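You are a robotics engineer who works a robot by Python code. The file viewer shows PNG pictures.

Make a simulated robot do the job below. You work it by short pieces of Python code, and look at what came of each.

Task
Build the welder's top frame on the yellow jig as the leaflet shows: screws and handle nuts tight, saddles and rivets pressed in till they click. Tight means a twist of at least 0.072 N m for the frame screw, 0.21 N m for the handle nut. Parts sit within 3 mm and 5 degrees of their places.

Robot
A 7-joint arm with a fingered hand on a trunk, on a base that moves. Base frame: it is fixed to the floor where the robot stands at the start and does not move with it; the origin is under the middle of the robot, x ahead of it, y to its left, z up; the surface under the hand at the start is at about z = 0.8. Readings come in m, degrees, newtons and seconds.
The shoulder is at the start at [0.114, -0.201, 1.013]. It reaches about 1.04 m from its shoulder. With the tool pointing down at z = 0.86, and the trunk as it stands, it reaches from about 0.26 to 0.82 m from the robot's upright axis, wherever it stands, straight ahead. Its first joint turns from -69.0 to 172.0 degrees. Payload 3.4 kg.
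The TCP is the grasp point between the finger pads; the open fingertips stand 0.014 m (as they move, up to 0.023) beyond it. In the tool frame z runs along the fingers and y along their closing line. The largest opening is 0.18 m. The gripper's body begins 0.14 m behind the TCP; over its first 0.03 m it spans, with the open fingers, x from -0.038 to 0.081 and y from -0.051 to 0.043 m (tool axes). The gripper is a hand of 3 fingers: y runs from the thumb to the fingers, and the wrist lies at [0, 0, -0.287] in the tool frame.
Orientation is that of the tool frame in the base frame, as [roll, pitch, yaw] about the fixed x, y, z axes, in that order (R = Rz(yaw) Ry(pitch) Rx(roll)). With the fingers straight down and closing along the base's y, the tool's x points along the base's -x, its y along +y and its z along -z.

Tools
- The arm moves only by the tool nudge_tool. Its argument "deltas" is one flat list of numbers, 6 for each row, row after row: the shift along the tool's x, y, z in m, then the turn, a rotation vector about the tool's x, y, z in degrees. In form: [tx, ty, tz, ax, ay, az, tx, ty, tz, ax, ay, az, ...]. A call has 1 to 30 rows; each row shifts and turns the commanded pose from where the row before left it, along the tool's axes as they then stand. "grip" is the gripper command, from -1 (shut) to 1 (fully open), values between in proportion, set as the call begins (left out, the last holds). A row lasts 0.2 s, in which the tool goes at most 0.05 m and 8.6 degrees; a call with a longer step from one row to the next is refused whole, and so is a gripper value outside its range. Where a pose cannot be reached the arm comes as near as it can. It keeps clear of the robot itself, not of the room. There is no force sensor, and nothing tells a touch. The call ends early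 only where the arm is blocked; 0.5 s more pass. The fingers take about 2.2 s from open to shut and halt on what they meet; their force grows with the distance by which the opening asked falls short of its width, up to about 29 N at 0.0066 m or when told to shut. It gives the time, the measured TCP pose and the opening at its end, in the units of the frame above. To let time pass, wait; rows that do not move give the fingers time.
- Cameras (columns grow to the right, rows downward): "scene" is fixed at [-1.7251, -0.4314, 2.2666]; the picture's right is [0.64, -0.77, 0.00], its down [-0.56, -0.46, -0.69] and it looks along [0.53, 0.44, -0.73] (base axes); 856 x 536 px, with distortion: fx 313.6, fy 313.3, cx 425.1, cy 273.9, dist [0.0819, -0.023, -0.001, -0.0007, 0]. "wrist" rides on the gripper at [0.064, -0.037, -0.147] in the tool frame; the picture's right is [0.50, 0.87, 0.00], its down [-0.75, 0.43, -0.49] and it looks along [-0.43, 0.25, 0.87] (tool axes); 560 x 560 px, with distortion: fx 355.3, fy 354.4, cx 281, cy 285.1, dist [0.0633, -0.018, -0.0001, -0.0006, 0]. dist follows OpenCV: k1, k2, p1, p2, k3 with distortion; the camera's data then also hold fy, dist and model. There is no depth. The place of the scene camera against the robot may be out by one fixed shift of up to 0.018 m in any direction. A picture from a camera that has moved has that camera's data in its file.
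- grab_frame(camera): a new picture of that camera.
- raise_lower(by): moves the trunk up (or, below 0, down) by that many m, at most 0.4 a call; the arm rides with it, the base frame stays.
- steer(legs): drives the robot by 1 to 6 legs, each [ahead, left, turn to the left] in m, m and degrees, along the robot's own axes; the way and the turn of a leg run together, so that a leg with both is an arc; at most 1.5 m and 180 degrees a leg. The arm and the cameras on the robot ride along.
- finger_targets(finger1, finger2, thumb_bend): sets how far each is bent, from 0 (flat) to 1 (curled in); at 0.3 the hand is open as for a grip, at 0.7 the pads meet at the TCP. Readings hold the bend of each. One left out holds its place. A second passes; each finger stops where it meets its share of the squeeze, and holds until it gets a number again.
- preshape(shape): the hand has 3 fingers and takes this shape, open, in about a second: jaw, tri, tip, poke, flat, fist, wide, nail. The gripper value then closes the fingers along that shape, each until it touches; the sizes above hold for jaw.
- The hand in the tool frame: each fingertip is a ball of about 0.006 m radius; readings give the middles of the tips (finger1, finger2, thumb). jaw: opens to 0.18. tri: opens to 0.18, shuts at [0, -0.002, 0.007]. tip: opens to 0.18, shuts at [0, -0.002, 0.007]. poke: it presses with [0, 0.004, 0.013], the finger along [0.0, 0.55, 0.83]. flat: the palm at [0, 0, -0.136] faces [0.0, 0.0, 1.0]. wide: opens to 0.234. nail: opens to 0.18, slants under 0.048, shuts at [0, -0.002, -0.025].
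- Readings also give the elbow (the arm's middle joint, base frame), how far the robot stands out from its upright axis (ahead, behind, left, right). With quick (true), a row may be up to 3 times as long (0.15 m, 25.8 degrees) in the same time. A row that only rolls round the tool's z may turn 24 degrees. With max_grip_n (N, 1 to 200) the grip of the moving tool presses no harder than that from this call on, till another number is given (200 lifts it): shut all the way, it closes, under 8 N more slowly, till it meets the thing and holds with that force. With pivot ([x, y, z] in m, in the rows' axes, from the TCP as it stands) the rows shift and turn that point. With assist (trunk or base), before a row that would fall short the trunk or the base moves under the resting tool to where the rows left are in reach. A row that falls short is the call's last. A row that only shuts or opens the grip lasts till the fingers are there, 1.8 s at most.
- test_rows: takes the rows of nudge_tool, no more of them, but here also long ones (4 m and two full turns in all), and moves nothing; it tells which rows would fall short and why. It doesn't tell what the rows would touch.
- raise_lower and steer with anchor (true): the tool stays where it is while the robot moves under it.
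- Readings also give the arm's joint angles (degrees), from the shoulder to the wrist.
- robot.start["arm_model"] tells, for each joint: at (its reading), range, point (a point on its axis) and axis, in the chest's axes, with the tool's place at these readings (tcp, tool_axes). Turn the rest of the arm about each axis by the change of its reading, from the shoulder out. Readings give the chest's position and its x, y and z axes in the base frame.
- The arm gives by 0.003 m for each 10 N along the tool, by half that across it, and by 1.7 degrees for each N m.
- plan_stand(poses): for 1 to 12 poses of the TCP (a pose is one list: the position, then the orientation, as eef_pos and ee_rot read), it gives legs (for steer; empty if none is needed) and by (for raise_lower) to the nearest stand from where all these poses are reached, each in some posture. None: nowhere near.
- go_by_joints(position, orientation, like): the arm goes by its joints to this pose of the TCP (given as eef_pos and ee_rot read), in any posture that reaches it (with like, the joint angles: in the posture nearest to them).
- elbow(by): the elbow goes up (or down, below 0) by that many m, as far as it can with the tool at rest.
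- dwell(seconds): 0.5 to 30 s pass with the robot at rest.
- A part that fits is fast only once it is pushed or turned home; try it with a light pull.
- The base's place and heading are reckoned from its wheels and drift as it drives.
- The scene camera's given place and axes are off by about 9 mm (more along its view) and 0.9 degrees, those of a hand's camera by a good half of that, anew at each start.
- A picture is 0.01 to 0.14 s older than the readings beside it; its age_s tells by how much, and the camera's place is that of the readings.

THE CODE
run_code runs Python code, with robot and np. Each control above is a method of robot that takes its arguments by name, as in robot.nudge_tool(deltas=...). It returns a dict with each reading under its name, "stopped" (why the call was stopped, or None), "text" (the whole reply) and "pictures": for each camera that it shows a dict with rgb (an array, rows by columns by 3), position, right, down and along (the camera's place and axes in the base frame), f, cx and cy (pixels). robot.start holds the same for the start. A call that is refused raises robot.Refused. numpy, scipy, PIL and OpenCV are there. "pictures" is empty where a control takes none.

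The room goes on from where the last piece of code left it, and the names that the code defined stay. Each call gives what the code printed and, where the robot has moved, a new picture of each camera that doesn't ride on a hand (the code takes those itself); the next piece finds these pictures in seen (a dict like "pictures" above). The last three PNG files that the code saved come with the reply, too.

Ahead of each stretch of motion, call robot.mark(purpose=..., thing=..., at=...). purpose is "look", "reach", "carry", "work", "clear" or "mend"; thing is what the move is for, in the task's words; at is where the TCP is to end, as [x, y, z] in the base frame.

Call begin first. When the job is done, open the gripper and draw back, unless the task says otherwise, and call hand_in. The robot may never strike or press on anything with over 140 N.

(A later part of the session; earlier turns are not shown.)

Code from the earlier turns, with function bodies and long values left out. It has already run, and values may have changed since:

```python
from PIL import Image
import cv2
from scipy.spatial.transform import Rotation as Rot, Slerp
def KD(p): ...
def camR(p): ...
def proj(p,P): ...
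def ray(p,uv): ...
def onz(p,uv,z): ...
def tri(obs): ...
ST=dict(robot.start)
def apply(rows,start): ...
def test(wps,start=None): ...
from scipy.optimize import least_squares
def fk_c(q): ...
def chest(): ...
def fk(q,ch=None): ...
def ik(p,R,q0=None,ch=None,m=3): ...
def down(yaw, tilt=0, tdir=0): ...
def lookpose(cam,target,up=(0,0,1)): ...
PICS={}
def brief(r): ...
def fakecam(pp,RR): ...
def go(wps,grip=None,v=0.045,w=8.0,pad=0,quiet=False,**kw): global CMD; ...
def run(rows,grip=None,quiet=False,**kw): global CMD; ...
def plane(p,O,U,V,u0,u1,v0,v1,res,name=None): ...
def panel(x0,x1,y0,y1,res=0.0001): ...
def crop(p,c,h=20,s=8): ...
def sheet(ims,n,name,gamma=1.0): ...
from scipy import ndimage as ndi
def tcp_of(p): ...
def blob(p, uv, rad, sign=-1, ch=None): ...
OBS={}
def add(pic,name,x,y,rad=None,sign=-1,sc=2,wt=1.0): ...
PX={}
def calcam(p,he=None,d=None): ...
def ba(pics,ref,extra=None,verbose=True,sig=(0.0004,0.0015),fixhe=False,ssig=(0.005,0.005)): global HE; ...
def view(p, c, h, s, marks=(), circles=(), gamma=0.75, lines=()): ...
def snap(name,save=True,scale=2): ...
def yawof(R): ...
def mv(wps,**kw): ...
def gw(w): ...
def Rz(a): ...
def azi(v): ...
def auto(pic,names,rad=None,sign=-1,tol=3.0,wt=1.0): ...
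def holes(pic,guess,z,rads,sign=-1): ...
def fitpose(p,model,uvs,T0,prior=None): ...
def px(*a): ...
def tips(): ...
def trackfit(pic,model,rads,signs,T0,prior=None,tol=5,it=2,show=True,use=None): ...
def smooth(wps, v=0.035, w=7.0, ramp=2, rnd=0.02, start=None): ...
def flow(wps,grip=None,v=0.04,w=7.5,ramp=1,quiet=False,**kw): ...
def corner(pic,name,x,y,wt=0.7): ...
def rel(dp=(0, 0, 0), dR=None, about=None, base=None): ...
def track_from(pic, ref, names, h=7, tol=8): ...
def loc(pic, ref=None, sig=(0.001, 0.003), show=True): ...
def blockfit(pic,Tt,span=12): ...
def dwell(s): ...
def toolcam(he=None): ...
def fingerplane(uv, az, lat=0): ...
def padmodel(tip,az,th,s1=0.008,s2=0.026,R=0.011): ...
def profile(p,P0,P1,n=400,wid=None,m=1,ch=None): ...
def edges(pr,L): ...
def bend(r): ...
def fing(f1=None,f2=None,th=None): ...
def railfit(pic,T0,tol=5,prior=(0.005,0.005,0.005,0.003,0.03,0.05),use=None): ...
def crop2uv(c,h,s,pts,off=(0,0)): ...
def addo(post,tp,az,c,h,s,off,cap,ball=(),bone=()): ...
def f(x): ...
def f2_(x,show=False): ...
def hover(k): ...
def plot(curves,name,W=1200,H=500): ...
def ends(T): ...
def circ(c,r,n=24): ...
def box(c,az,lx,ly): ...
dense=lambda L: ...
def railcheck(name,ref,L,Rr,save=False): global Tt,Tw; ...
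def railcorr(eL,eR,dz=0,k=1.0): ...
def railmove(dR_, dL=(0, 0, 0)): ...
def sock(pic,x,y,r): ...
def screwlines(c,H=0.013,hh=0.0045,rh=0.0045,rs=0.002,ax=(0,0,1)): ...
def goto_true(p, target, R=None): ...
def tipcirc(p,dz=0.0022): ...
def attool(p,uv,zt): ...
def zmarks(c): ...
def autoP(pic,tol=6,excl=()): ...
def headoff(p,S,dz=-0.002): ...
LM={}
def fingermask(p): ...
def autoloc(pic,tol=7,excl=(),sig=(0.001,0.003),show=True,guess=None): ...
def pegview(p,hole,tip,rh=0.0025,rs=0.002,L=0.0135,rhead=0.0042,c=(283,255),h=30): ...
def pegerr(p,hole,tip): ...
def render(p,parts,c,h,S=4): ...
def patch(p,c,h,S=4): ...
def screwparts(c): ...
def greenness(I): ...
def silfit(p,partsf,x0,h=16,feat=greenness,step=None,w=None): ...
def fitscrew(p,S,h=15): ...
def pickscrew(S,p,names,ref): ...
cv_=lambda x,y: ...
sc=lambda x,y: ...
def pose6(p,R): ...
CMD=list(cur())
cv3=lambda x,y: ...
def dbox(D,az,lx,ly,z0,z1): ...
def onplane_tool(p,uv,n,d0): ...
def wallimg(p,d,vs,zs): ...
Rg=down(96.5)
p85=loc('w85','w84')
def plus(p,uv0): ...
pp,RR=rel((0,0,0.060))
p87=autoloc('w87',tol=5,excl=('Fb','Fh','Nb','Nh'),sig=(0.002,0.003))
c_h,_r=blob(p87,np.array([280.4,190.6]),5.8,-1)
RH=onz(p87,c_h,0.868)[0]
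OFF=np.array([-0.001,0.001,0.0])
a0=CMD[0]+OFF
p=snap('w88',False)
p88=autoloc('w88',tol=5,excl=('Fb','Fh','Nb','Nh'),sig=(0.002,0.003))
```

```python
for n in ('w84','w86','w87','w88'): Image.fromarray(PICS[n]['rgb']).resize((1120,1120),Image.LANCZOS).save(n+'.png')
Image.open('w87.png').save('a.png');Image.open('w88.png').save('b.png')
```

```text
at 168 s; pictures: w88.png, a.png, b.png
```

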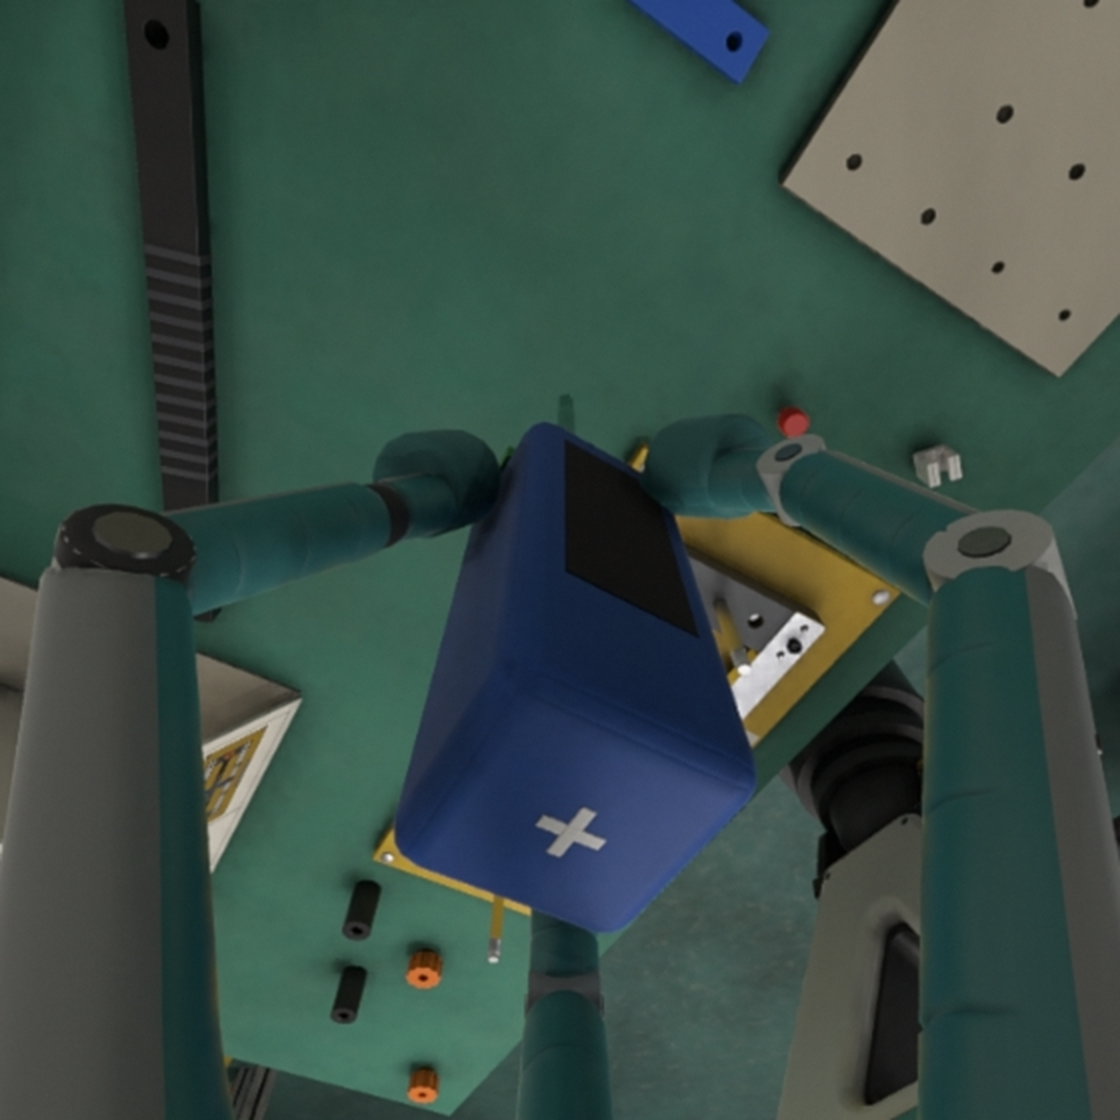

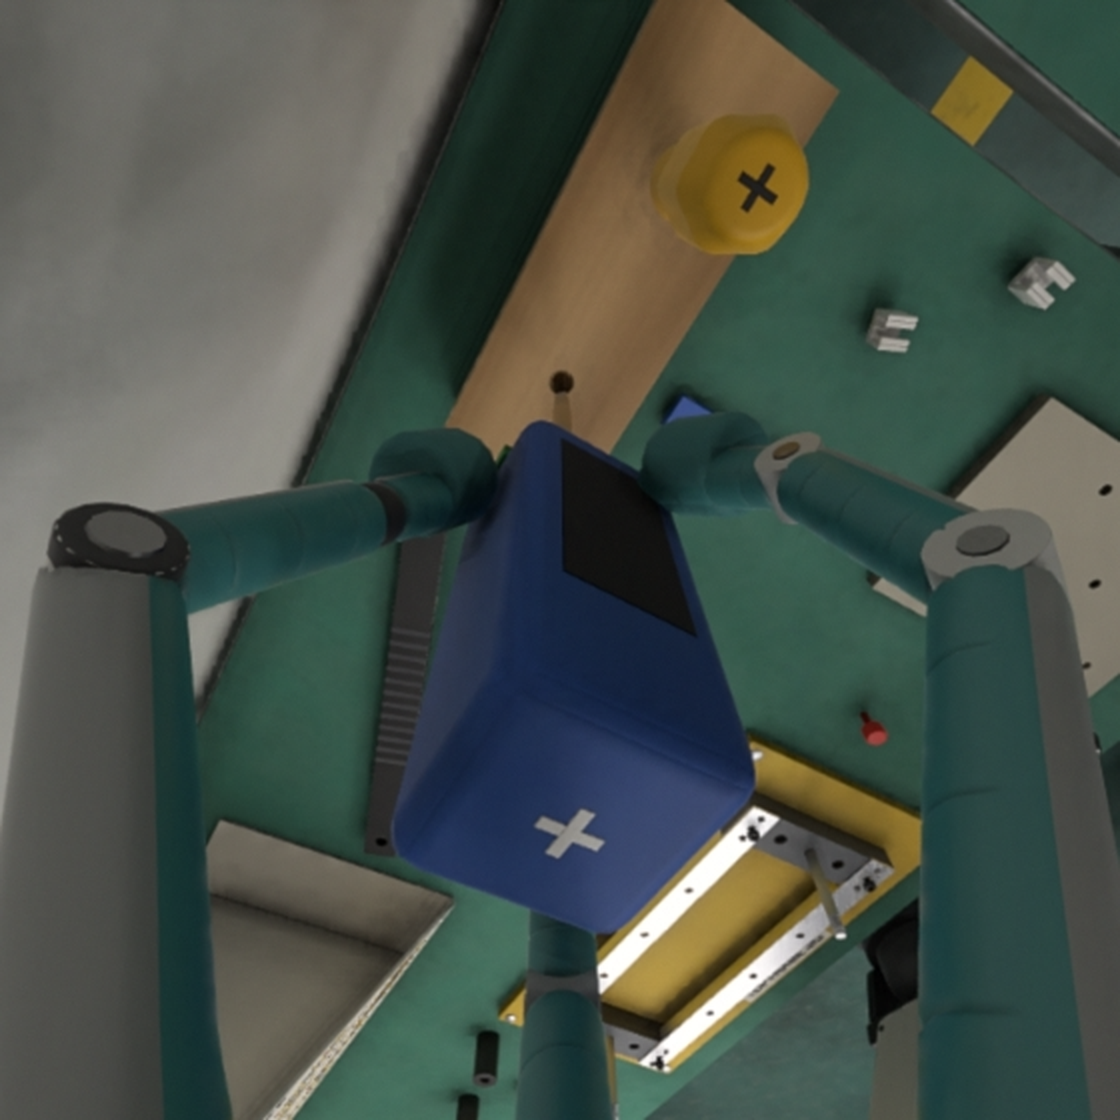

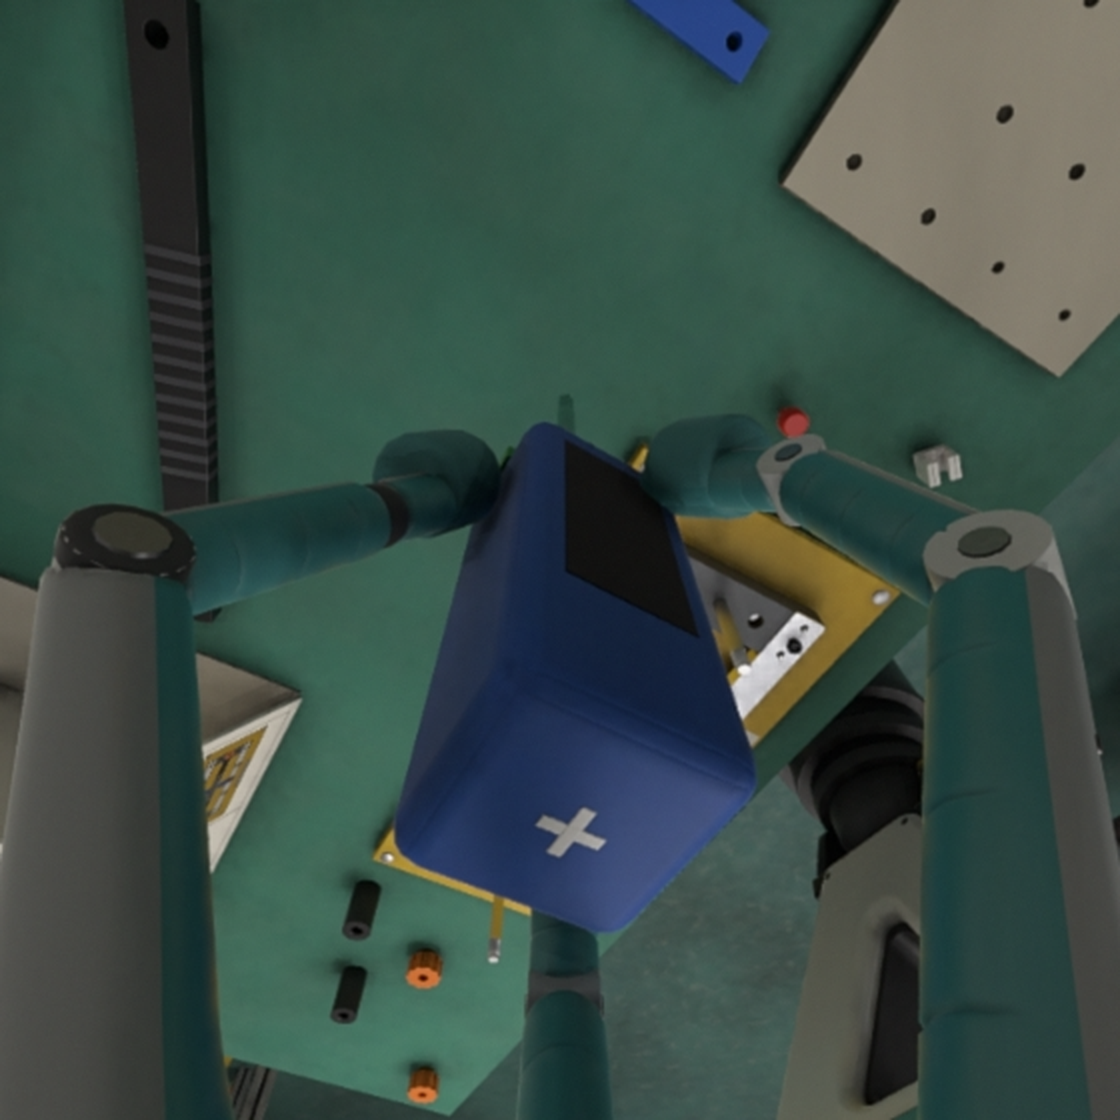

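```python
def addc(pic,name,x,y,wt=0.5):
    # corner refined on the grey picture
    g=cv2.cvtColor(PICS[pic]['rgb'],cv2.COLOR_RGB2GRAY);c=px(x,y).astype(np.float32).reshape(1,1,2)
    c2=cv2.cornerSubPix(g,c.copy(),(3,3),(-1,-1),(3,30,0.01)).ravel()
    OBS[(pic,name)]=(np.array(c2 if np.linalg.norm(c2-c.ravel())<1.5 else c.ravel(),float),wt)
def cross(pic,name,x,y,h,sign):
    g=sign*PICS[pic]['rgb'].astype(float)[...,0];u=px(x,y)[0];X0,Y0=int(round(u[0])),int(round(u[1]))
    w=g[Y0-h:Y0+h+1,X0-h:X0+h+1];lo=np.percentile(w,40);hi=np.percentile(w,96);m=np.clip((w-lo)/(hi-lo),0,1);m[m<0.3]=0
    Y,X=np.mgrid[-h:h+1,-h:h+1];c=np.array([X0+(m*X).sum()/m.sum(),Y0+(m*Y).sum()/m.sum()]);print(pic,name,c-u);OBS[(pic,name)]=(c,0.7)
for pic,nm,x,y,rad in (('w82','br1',472,180,3.5),('w82','br2',390,367,3),('w83','br2',637,195,3.5),('w84','br1',908,580,3.5),('w88','br1',734,41,4.3),
   ('w82','hd2',494,591,3.3),('w84','hd2',398,586,4.6),('w85','hd2',397,593,4.6),('w88','hd2',156,34,6),('w82','hd1',887,662,3.1),('w84','hd1',351,951,2.8),('w85','hd1',349,955,2.8),('w87','hd1',381,842,2.6),('w81','hd1',572,615,3.3)):
    add(pic,nm,x,y,rad)
for pic,nm,x,y in (('w82','K1',43,327),('w83','K1',307,114),('w87','K1',839,93),('w85','K1',954,63),('w82','K2',18,456),('w83','K2',255,277),('w83','K3',696,358),('w82','K4',379,611),('w84','K4',403,518),
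    ('w82','bc1',368,376),('w83','bc1',609,208),('w87','bc1',685,396),('w82','bc2',396,392),('w83','bc2',640,228),('w82','hc',470,600),('w83','hc',683,485),('w84','hc',431,561)):
    addc(pic,nm,x,y,0.4)
cross('w83','Yp',297,319,11,-1);cross('w87','Yp',758,188,14,-1)
cross('w82','Bp',171,721,9,1);cross('w83','Bp',565,496,12,1);cross('w84','Bp',583,822,22,1)
OBS[('w84','Yp')]=(px(940,173)[0],0.4);OBS[('w85','Yp')]=(px(928,204)[0],0.4)
def subba(pics,fixed,sig=(0.002,0.002)):
    ob=[(k,v) for k,v in OBS.items() if k[0] in pics]
    from collections import Counter
    cnt=Counter(k[1] for k,v in ob);free=sorted(n for n in cnt if n not in fixed and cnt[n]>=2);ob=[o for o in ob if o[0][1] in fixed or o[0][1] in free]
    X0=np.array([tri([(calcam(PICS[k[0]]),v[0]) for k,v in ob if k[1]==n])[0] for n in free]).reshape(-1,3)
    def un(x):
        d=x[:6*len(pics)].reshape(-1,6);X=dict(zip(free,x[6*len(pics):].reshape(-1,3)));return d,X,{p:calcam(PICS[p],None,d[i]) for i,p in enumerate(pics)}
    def f(x):
        d,X,c=un(x);return np.concatenate([(proj(c[k[0]],X[k[1]] if k[1] in X else PX[k[1]])[0]-v[0])*v[1]/0.25 for k,v in ob]+[(d[:,:3]/sig[0]).ravel(),(d[:,3:]/sig[1]).ravel()])
    s=least_squares(f,np.r_[np.zeros(6*len(pics)),X0.ravel()],x_scale=0.001,loss='soft_l1',f_scale=1.5);d,X,c=un(s.x)
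    for i,p in enumerate(pics):
        PICS[p]['cal']=c[p];e=[(k[1],np.linalg.norm(proj(c[p],X[k[1]] if k[1] in X else PX[k[1]])[0]-v[0])) for k,v in ob if k[0]==p]
        print(p,len(e),np.round(d[i]*np.r_[[1000]*3,[57.3]*3],2),'med %.2f'%np.median([x[1] for x in e]),[(n,round(float(x),1)) for n,x in e if x>0.8])
    for n in X: PX[n]=X[n];print('  ',n,np.round(X[n],4))
subba(['w81','w82','w83','w84','w85','w86','w87','w88'],set(LM))
```

```text
w83 Yp [-0.1801  0.1082]
w87 Yp [-0.4101 -0.3039]
w82 Bp [-0.4619  0.7347]
w83 Bp [-0.0696  0.1391]
w84 Bp [0.2095 0.4552]
w81 9 [ 0.56  0.85 -0.19 -0.06 -0.02  0.  ] med 0.32 [('LHF', 1.0), ('C3', 1.1)]
w82 16 [ 1.26 -0.71 -0.9   0.13 -0.09  0.08] med 0.26 [('RHF', 1.0), ('K4', 1.2), ('hc', 1.0)]
w83 8 [-1.65 -1.33  0.45  0.05  0.05 -0.01] med 0.19 [('hc', 2.6)]
w84 14 [ 0.18 -0.01  1.19 -0.04  0.08  0.05] med 0.23 [('hc', 21.9)]
w85 11 [-0.63  0.68 -0.75 -0.04  0.1  -0.01] med 0.18 []
w86 7 [-2.02 -0.98 -0.5   0.    0.05 -0.06] med 0.25 []
w87 16 [-0.45  0.86 -0.2   0.11  0.05  0.  ] med 0.18 []
w88 13 [-0.18  0.52 -0.41  0.02  0.    0.02] med 0.29 [('P1', 1.0)]
   Bp [ 0.85   -0.1678  1.0249]
   K1 [ 0.8328 -0.3076  0.8697]
   K2 [ 0.9009 -0.2985  0.8707]
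   K4 [ 0.88   -0.1114  0.8684]
   Yp [ 0.8621 -0.2547  0.9951]
   bc1 [ 0.7863 -0.1869  0.8072]
   bc2 [ 0.7841 -0.1692  0.8102]
   br1 [ 0.6717 -0.1908  0.8081]
   br2 [ 0.7739 -0.1789  0.8093]
   hc [ 0.8706 -0.0642  0.8196]
   hd1 [0.7466 0.1977 0.8125]
   hd2 [ 0.8594 -0.0517  0.813 ]
at 168 s; pictures: none, as the robot has not moved
```

```python
del OBS[('w84','hc')]
from scipy.spatial import ConvexHull
_k=np.arange(600)+0.5;_ph=np.arccos(1-2*_k/600);_th=np.pi*(1+5**0.5)*_k
SPH=np.c_[np.cos(_th)*np.sin(_ph),np.sin(_th)*np.sin(_ph),np.cos(_ph)]
def drv_contour(p,o,Rw,sh):
    a,b,L,r=sh[:4];P=[]
    for sx in (-1,1):
        for sy in (-1,1):
            for z in (r,L-r):
                c=o+Rw@np.array([sx*(a-r),sy*(b-r),z]);d=c-p['position'];D=np.linalg.norm(d);d/=D
                e1=np.cross(d,[0.3,0.5,0.8]);e1/=np.linalg.norm(e1);e2=np.cross(d,e1);t=np.linspace(0,2*np.pi,48,endpoint=False)
                P.append(c-d*r*r/D+r*np.sqrt(1-(r/D)**2)*(np.outer(np.cos(t),e1)+np.outer(np.sin(t),e2)))
    P=np.vstack(P);c=(P-p['position'])@camR(p).T;n=c[:,:2]/c[:,2:];h=ConvexHull(n);return n[h.vertices],h.equations
def undist(p,uv):
    K,D=KD(p);return cv2.undistortPointsIter(np.array(uv,float).reshape(-1,1,2),K,D,None,None,(3,50,1e-9)).reshape(-1,2)
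def n2px(p,n): return proj(p,p['position']+np.c_[n,np.ones(len(n))]@camR(p))
def edge_search(img,uv,nrm,w=4,minc=8):
    t=np.arange(-w,w+0.01,0.25);S=uv[:,None]+t[None,:,None]*nrm[:,None];v=ndi.map_coordinates(img,[S[...,1],S[...,0]],order=3,mode='nearest')
    g=-np.gradient(ndi.gaussian_filter1d(v,2,axis=1),axis=1);k=g[:,3:-3].argmax(1)+3;i=np.arange(len(k))
    dd=(g[i,k-1]-g[i,k+1])/(2*(g[i,k-1]-2*g[i,k]+g[i,k+1])-1e-9);ok=(k>3)&(k<len(t)-4)&(g[i,k]*4*2.5>minc)
    return uv+(t[k]+0.25*np.clip(dd,-1,1))[:,None]*nrm,ok
def padlines(o,Rw,sh):
    a,b,L,r,pw,z0,z1=sh[:7];c=[o+Rw@np.array([a+0.0003,y,z]) for y,z in ((-pw,z0),(-pw,z1),(pw,z1),(pw,z0))];return [(c[0],c[1]),(c[1],c[2]),(c[3],c[0])],np.mean(c,0)
def drv_meas(p,o,Rw,sh,pad=True,w=4):
    im=p['rgb'].astype(float);bl=im[...,2]-0.5*(im[...,0]+im[...,1]);V,_=drv_contour(p,o,Rw,sh);V=np.vstack([V,V[:1]])
    s=np.r_[0,np.cumsum(np.linalg.norm(np.diff(V,axis=0),axis=1))];ss=np.arange(0,s[-1],3/355);n=np.c_[np.interp(ss,s,V[:,0]),np.interp(ss,s,V[:,1])]
    uv=n2px(p,n);T=np.roll(uv,-1,0)-np.roll(uv,1,0);N=np.c_[T[:,1],-T[:,0]];N/=np.linalg.norm(N,axis=1)[:,None]
    if np.mean(((uv-uv.mean(0))*N).sum(1))<0: N=-N
    e,ok=edge_search(bl,uv,N,w);ins=ndi.map_coordinates(bl,(e-2.5*N).T[::-1],order=1);ok&=ins>14
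    m=ndi.binary_dilation(fingermask(p),iterations=0 or 1) if False else None
    E=undist(p,e[ok]);PL=[]
    if pad:
        Ls,c=padlines(o,Rw,sh);cu=proj(p,c)[0]
        for A_,B_ in Ls:
            t=np.linspace(0.08,0.85,22)[:,None];u=proj(p,A_+t*(B_-A_));T=u[-1]-u[0];N=np.array([T[1],-T[0]]);N/=np.linalg.norm(N)
            if N@(cu-u[10])<0: N=-N
            e,ok=edge_search(im[...,2],u,np.tile(N,(len(u),1)),w,6);PL.append(undist(p,e[ok]) if ok.any() else np.zeros((0,2)))
    return E,PL
def drv_res(p,o,Rw,sh,M,pl):
    E,PL=M;_,eq=drv_contour(p,o,Rw,sh);r=[(E@eq[:,:2].T+eq[:,2]).max(1)*355]
    if PL:
        for (A_,B_),e in zip(padlines(o,Rw,sh)[0],PL):
            c=(np.array([A_,B_])-p['position'])@camR(p).T;l=np.cross(c[0],c[1]);r.append((e@l[:2]+l[2])/np.linalg.norm(l[:2])*355)
    if pl is not None: r.append((proj(p,o)[0]-pl)*3)
    return np.concatenate(r)
cams={n:PICS[n]['cal'] for n in ('w82','w83','w84')}
sh=np.array([0.02,0.02,0.11,0.005,0.013,0.045,0.102]);o=PX['Bp'].copy();x=np.r_[o,0,0,0,sh]
# pad corners for a start
for uv in ((567,430),(574,561),(707,626)):
    c=cams['w84'];d=ray(c,px(*uv))[0];nx=Rg[:,0];X=c['position']+d*((o+nx*0.0203-c['position'])@nx)/(d@nx);print(np.round(Rg.T@(X-o)*1000,1))
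```

```text
[ 20.3 -13.2  96.6]
[ 20.3 -12.7  31.4]
[20.3 13.5 32.2]
at 168 s; pictures: none, as the robot has not moved
```

```python
x=np.r_[PX['Bp'],0,0,0,0.02,0.02,0.11,0.005,0.013,0.032,0.097]
unp=lambda x:(x[:3],Rot.from_rotvec(x[3:6]).as_matrix()@Rg,x[6:])
for it in range(3):
    Ms={n:drv_meas(c,*unp(x),pad=(n=='w84'),w=4 if it==0 else 2.5) for n,c in cams.items()}
    f=lambda x:np.concatenate([drv_res(c,*unp(x),Ms[n],OBS[(n,'Bp')][0]) for n,c in cams.items()])
    s_=least_squares(f,x,x_scale=0.001,loss='cauchy',f_scale=0.4,diff_step=None);x=s_.x
    print(np.round(x[:3],4),np.round(np.degrees(x[3:6]),2),np.round(x[6:]*1000,2),'med',np.median(np.abs(s_.fun)).round(2),len(s_.fun))
DSH=x[6:].copy();DW=unp(x)[:2]
a,R=cams['w84']['pose'];DT=np.r_[R.T@(DW[0]-a),Rot.from_matrix(R.T@DW[1]).as_rotvec()]
def drv_track(p,x0=None,show=True):
    global DT
    a,R=p['pose'];x=DT.copy() if x0 is None else x0.copy();u=lambda x:(a+R@x[:3],R@Rot.from_rotvec(x[3:]).as_matrix(),DSH)
    pl=plus(p,proj(p,u(x)[0])[0])[0];pl=plus(p,pl)[0]
    for it,w in enumerate((12,6,3,2.5)):
        M=drv_meas(p,*u(x),w=w);s_=least_squares(lambda x:drv_res(p,*u(x),M,pl),x,x_scale=0.001,loss='cauchy',f_scale=(2,1,0.4,0.4)[it]);x=s_.x
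    DT=x
    if show: print('  drv top',np.round(x[:3]*1000,2),'rot',np.round(np.degrees(x[3:]),2),'med %.2f n %d'%(np.median(np.abs(s_.fun)),len(s_.fun)))
    return x
def drv_pt(x,L): return x[:3]+Rot.from_rotvec(x[3:]).apply([0,0,L])
for n in ('w84','w85','w86','w87','w88'):
    c=PICS[n]['cal'];xx=drv_track(c);a,R=c['pose']
    print(n,[ (L,np.round(drv_pt(xx,L)*1000,1).tolist(),np.round(proj(c,a+R@drv_pt(xx,L))[0],1).tolist()) for L in (0.205,0.215,0.225)])
```

```text
[ 0.85   -0.1677  1.0247] [ 0.04 -0.47  0.16] [ 20.9   20.89 108.35   6.17  13.2   29.77  94.57] med 0.14 450
[ 0.85   -0.1677  1.0248] [ 0.04 -0.49  0.12] [ 20.98  21.01 108.31   6.41  13.23  29.68  94.37] med 0.15 443
[ 0.85   -0.1677  1.0248] [ 0.04 -0.49  0.11] [ 20.97  20.99 108.27   6.36  13.23  29.69  94.39] med 0.14 438
  drv top [  3.11   0.43 -83.93] rot [ 0.47 -0.26 -0.26] med 0.10 n 289
w84 [(0.205, [2.2, -1.2, 121.1], [281.2, 199.3]), (0.215, [2.1, -1.3, 131.1], [281.0, 195.7]), (0.225, [2.1, -1.4, 141.1], [280.9, 192.3])]
  drv top [  1.12  -1.54 -84.46] rot [-0.24 -0.56 -0.09] med 0.10 n 256
w85 [(0.205, [-0.9, -0.7, 120.5], [279.8, 203.2]), (0.215, [-1.0, -0.6, 130.5], [279.8, 199.6]), (0.225, [-1.1, -0.6, 140.5], [279.8, 196.3])]
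  drv top [  0.37  -0.83 -84.09] rot [-0.09 -0.22  0.34] med 0.10 n 260
w86 [(0.205, [-0.4, -0.5, 120.9], [280.3, 202.6]), (0.215, [-0.5, -0.5, 130.9], [280.3, 199.0]), (0.225, [-0.5, -0.5, 140.9], [280.3, 195.6])]
  drv top [  0.55  -0.17 -84.04] rot [ 0.11 -0.23 -0.04] med 0.11 n 262
w87 [(0.205, [-0.3, -0.6, 121.0], [280.3, 202.4]), (0.215, [-0.3, -0.6, 131.0], [280.3, 198.8]), (0.225, [-0.4, -0.6, 141.0], [280.2, 195.4])]
  drv top [  0.47   0.12 -83.73] rot [-0.35 -0.2  -0.15] med 0.11 n 266
w88 [(0.205, [-0.2, 1.4, 121.3], [282.5, 203.5]), (0.215, [-0.3, 1.4, 131.3], [282.5, 199.9]), (0.225, [-0.3, 1.5, 141.3], [282.4, 196.5])]
at 168 s; pictures: none, as the robot has not moved
```

```python
LT=0.218
def tipw(p): a,R=p['pose'];return a+R@drv_pt(DT,LT)
def tip_to(p,target,Rnew=None):
    # commanded pose bringing the bit's tip to target (keeping the commanded orientation)
    return rel(np.array(target)-tipw(p))
Hs=PX['hRF']+[0,0,0.0093]
robot.mark(purpose='carry',thing='power screwdriver',at=[0.551,0.013,0.997])
pp,RR=tip_to(p88,Hs+[0,0,0.025])
flow([(pp+[0.012,-0.008,0.018],RR),(pp,RR,0.015)],v=0.04);tips()
EXC=('Fb','Fh','Nb','Nh')
p=snap('w89',False);p=autoloc('w89',tol=5,excl=EXC,sig=(0.002,0.003));drv_track(p);print(tipw(p)-Hs)
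def dview(p,H,c=(282,196),h=20):
    t=tipw(p);return [view(p,c,h,300/h,lines=[circ(H,0.0042),circ(t,0.002)],marks=[H,t],gamma=0.6),view(p,c,h,300/h,gamma=0.6)]
sheet(dview(p,Hs),2,'a.png');view(p,(280,280),280,2).save('b.png')
```

```text
t 169.9 pos [0.5517, 0.0133, 0.997] rot [179.9, -0.3, -83.6] w 0.0445 q [156.4, 44.8, -100.2, 115.8, -50.1, 97.5, 63.9] stop None
   meas-cmd mm [-0.6  1.1  0.5] deg [-0.31  0.07 -0.1 ]
   tips [[23.5, 14.6, 7.0], [-24.6, 14.3, 6.4], [0.2, -23.9, 6.4]] bend [0.6, 0.6, 0.61] w 0.0445
w89 pose [0.5501 0.0148 0.9959] yaw 96.33 tilt [ 0.23 -0.19] | meas-cmd [-2.1  2.6 -0.6] [-0.19 -0.23 -0.17]
  loc w89 7 feat, med 0.20 corr [-0.18 -1.12  1.19 -0.01 -0.12  0.06] true-cmd [-2.3  1.4  0.6] []
    ['Fd', 'Fe', 'LHF', 'C1', 'C3', 'C4', 'nut1']
  drv top [  0.31   0.36 -83.6 ] rot [-0.48 -0.14 -0.18] med 0.10 n 263
[-0.0021 -0.0001  0.0251]
at 170 s; pictures: scene, a.png, b.png
```

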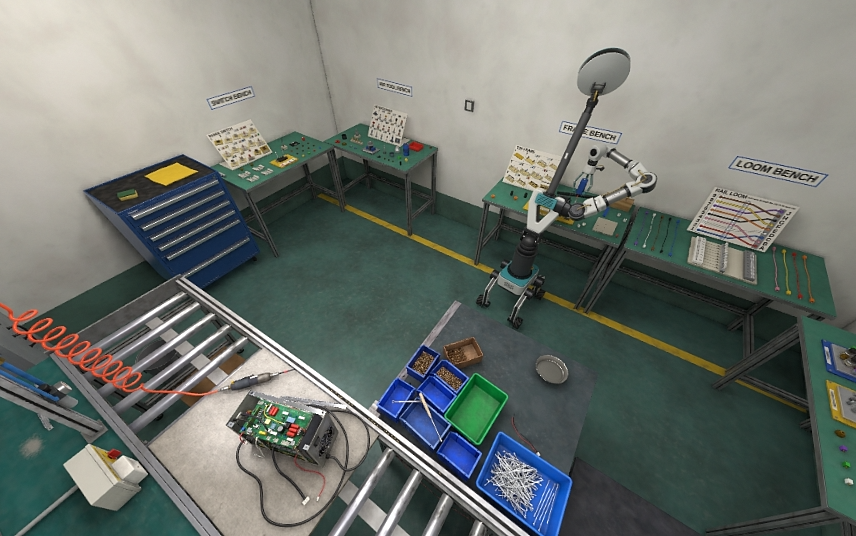

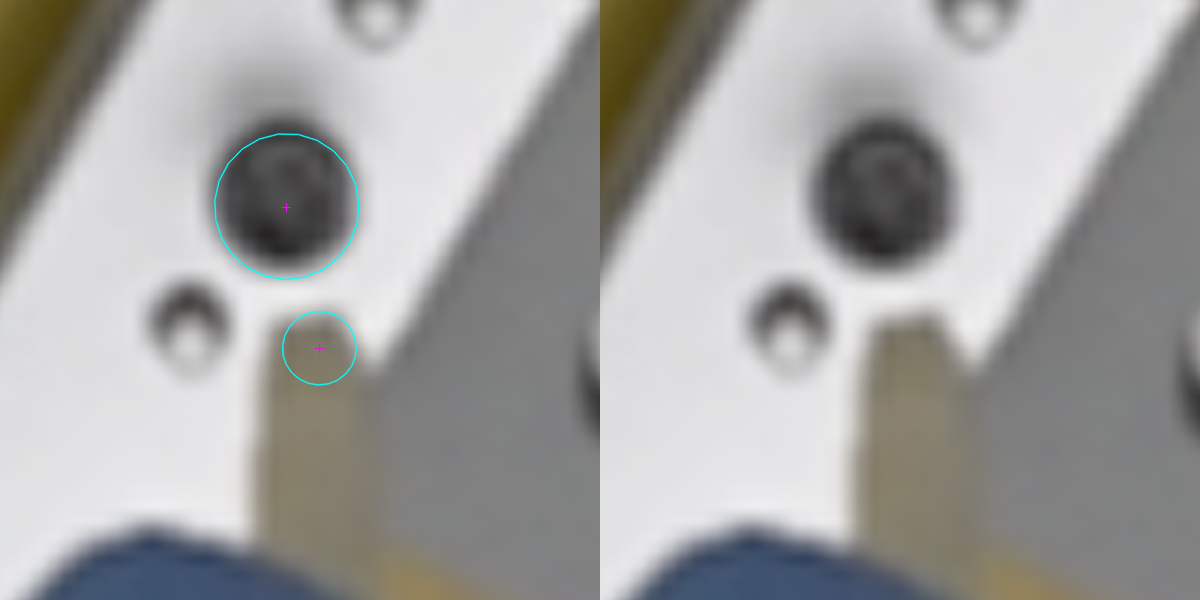

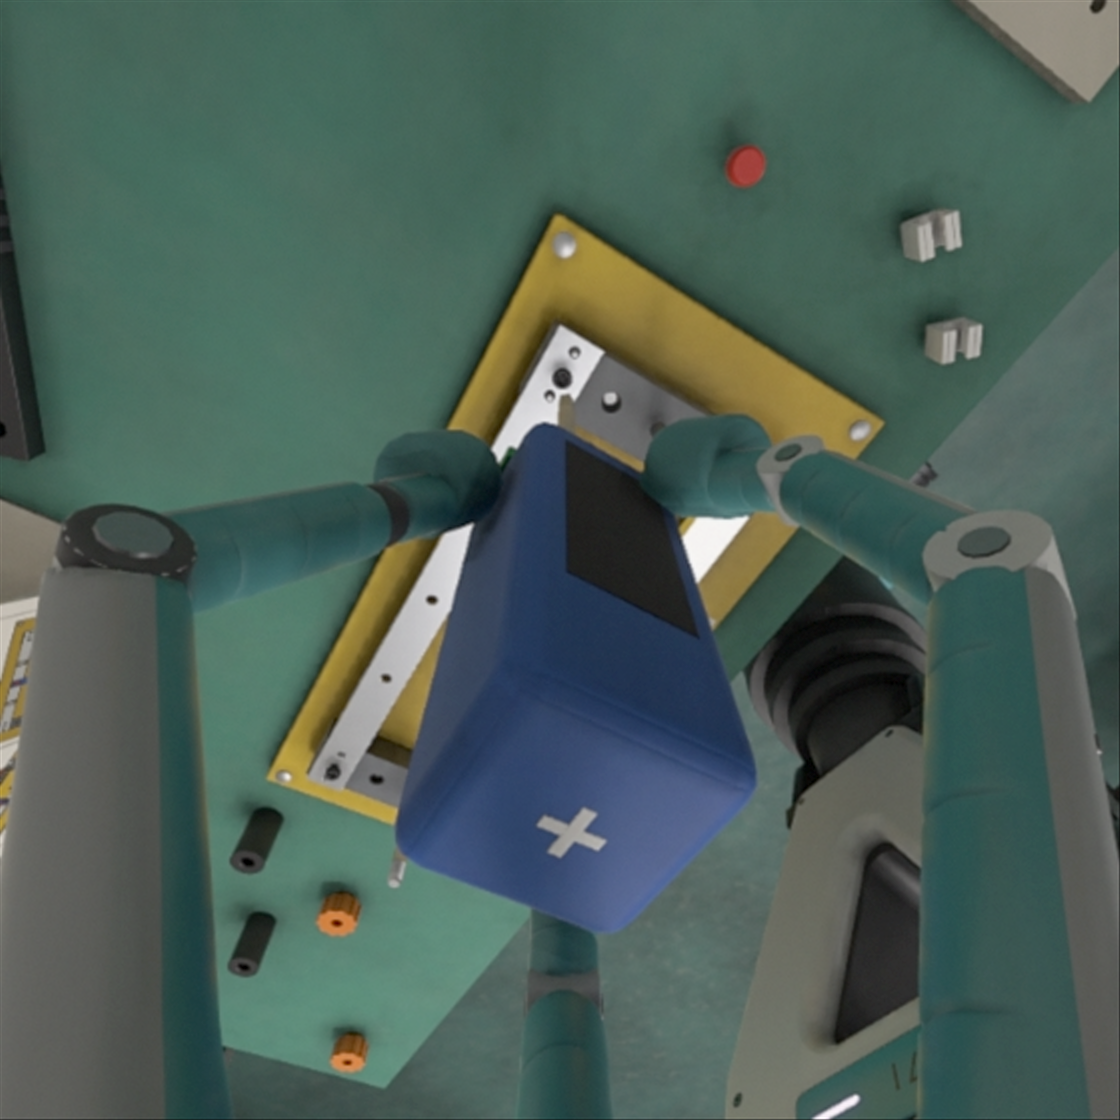

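```python
def headfit(p,H,show=True):
    # centre of the dark head seen from above, at the assumed height
    uv=proj(p,H-[0,0,0.002])[0];c,r_=blob(p,uv,4.9,-1);X=onz(p,c,H[2]-0.002)[0]+[0,0,0.002]
    if show: print('  head',np.round(X,4),'off',np.round((X-H)*1000,2),'r %.2f'%r_)
    return X
Hs=headfit(p,Hs)
robot.mark(purpose='work',thing='frame screw',at=[0.552,0.013,0.966])
pp,RR=tip_to(p,Hs+[0,0,0.0025]);flow([(pp,RR,0.01)],ramp=0)
p=snap('w90',False);p=loc('w90','w89');drv_track(p);print(np.round((tipw(p)-Hs)*1000,2))
sheet(dview(p,Hs),2,'a.png')
```

```text
head [0.5512 0.013  0.8376] off [ 0.49 -0.25  0.  ] r 5.20
t 171.0 pos [0.5555, 0.0142, 0.9746] rot [179.9, -0.2, -83.6] w 0.0441 q [154.4, 45.4, -100.9, 117.8, -52.2, 95.5, 64.5] stop None
   meas-cmd mm [0.6 2.1 0.7] deg [-0.21  0.08 -0.1 ]
w90 pose [0.5542 0.0134 0.9754] yaw 96.39 tilt [ 0.13 -0.23] | meas-cmd [-0.7  1.4  1.5] [-0.23 -0.13 -0.11]
  loc w90 7 feat, med 0.16 corr [-0.41  0.13 -0.36  0.04 -0.04  0.02] true-cmd [-1.1  1.5  1.1] []
  drv top [  0.22  -0.18 -83.48] rot [-0.91 -0.1  -0.4 ] med 0.10 n 267
[-0.28 -0.09  2.91]
at 171 s; pictures: scene, a.png
```

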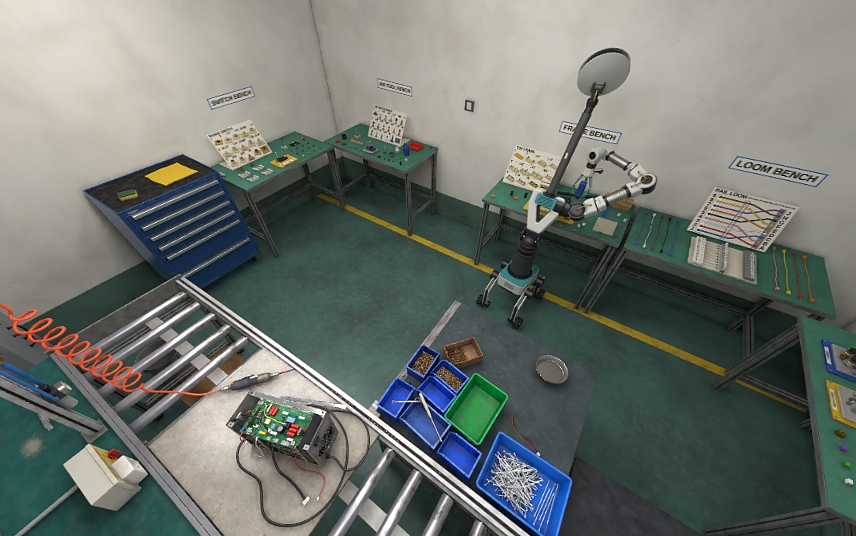

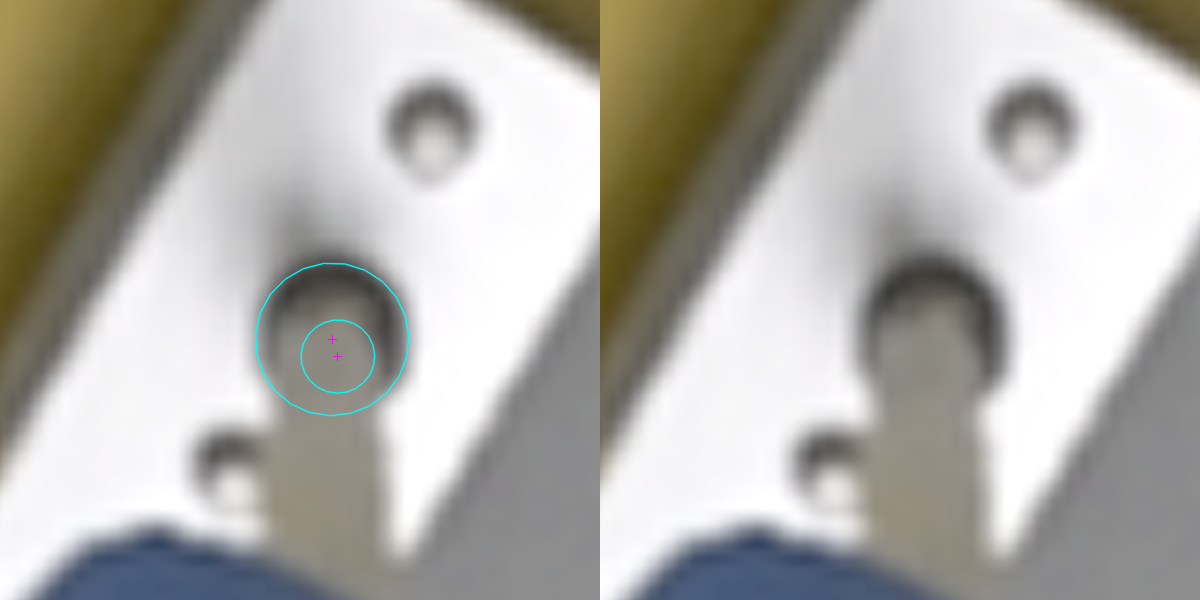

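```python
def dstate(name,ref,H,rail=0.8284):
    p=snap(name,False);p=loc(name,ref,show=False);drv_track(p);t=tipw(p);a,R=p['pose']
    print('  t %.1f tip-head xy'%ST['time'],np.round((t-H)[:2]*1000,2),'tip over rail %.2f'%((t[2]-rail)*1000),'true-cmd',np.round((a-CMD[0])*1000,1),'w',ST['gripper_width'])
    return p
pp,RR=rel((0,0,-0.006));flow([(pp,RR,0.002)],ramp=0,quiet=True)
p=dstate('w91','w89',Hs);ims=dview(p,Hs)
sheet(ims,2,'a.png')
```

```text
w91 pose [0.5524 0.0161 0.9701] yaw 96.41 tilt [-0.1  -0.17] | meas-cmd [-2.5  4.   2.2] [-0.17  0.1  -0.09]
  drv top [  0.98  -0.45 -84.13] rot [-1.15 -0.59 -0.19] med 0.16 n 264
  t 172.3 tip-head xy [-1.5   1.07] tip over rail 8.35 true-cmd [-1.3  1.4  2.7] w 0.0443
at 172 s; pictures: scene, a.png
```

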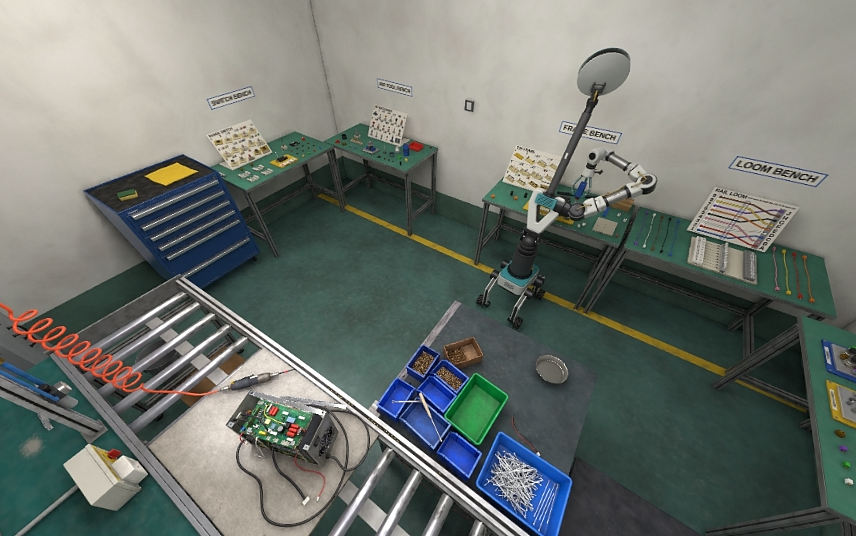

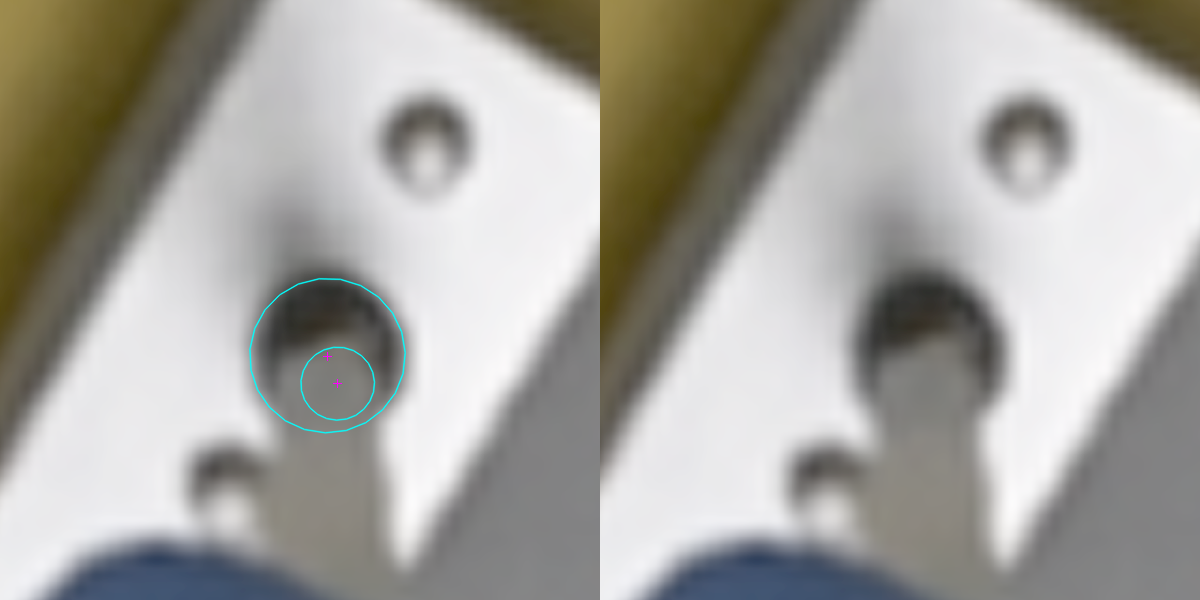

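```python
ims=[]
for i in range(3):
    p=dstate('w92%d'%i,'w89',Hs);ims.append(view(p,(283,202),14,15,gamma=0.8));print(PICS['w92%d'%i].get('age_s'))
ims.append(view(PICS['w91']['cal'],(283,202),14,15,gamma=0.8));ims.append(view(PICS['w90']['cal'],(283,202),14,15,gamma=0.8));ims.append(view(PICS['w89']['cal'],(283,198),14,15,gamma=0.8))
sheet(ims,3,'a.png')
```

```text
w920 pose [0.5524 0.0161 0.9701] yaw 96.41 tilt [-0.1  -0.17] | meas-cmd [-2.5  4.   2.2] [-0.17  0.1  -0.09]
  drv top [  1.    -0.46 -84.14] rot [-1.14 -0.62 -0.15] med 0.17 n 264
  t 172.3 tip-head xy [-1.48  1.15] tip over rail 8.37 true-cmd [-1.3  1.4  2.7] w 0.0443
0.044
w921 pose [0.5524 0.0161 0.9701] yaw 96.41 tilt [-0.1  -0.17] | meas-cmd [-2.5  4.   2.2] [-0.17  0.1  -0.09]
  drv top [  1.    -0.47 -84.14] rot [-1.16 -0.61 -0.17] med 0.16 n 265
  t 172.3 tip-head xy [-1.53  1.1 ] tip over rail 8.36 true-cmd [-1.2  1.4  2.7] w 0.0443
0.044
w922 pose [0.5524 0.0161 0.9701] yaw 96.41 tilt [-0.1  -0.17] | meas-cmd [-2.5  4.   2.2] [-0.17  0.1  -0.09]
  drv top [  0.99  -0.47 -84.13] rot [-1.18 -0.62 -0.18] med 0.17 n 265
  t 172.3 tip-head xy [-1.62  1.14] tip over rail 8.36 true-cmd [-1.3  1.4  2.7] w 0.0443
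0.044
at 172 s; pictures: a.png
```

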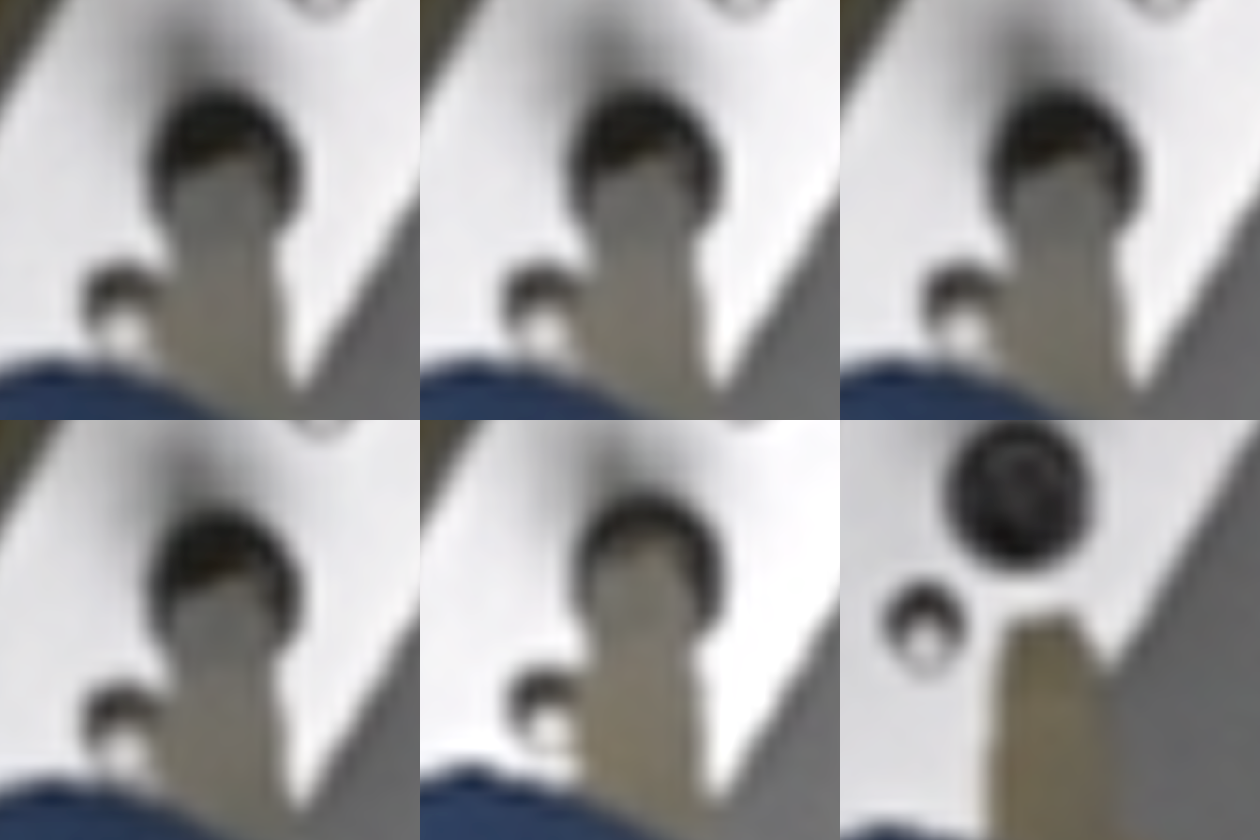

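```python
pp,RR=rel((0.0008,-0.0006,-0.003));flow([(pp,RR,0.0015)],ramp=0,quiet=True);tips()
p=dstate('w93','w89',Hs);ims=dview(p,Hs)
p=dstate('w94','w89',Hs);ims+=dview(p,Hs)
sheet(ims,2,'a.png')
```

```text
tips [[25.1, 14.6, 7.6], [-25.0, 15.1, 6.4], [0.2, -23.9, 6.4]] bend [0.6, 0.6, 0.61] w 0.0446
w93 pose [0.5536 0.0149 0.9688] yaw 96.46 tilt [-0.06 -0.12] | meas-cmd [-2.   3.4  4. ] [-0.12  0.06 -0.04]
  drv top [  1.43   0.46 -84.88] rot [-0.89 -0.72 -0.74] med 0.14 n 267
  t 173.2 tip-head xy [-1.31  1.1 ] tip over rail 8.14 true-cmd [-1.7  2.1  4.7] w 0.0446
w94 pose [0.5537 0.0148 0.9683] yaw 96.45 tilt [-0.06 -0.13] | meas-cmd [-1.9  3.3  3.5] [-0.13  0.06 -0.05]
  drv top [  1.5    0.46 -84.57] rot [-0.94 -0.77 -0.6 ] med 0.18 n 267
  t 173.2 tip-head xy [-1.48  1.11] tip over rail 7.15 true-cmd [-1.7  2.   4.1] w 0.0446
at 175 s; pictures: scene, a.png
```

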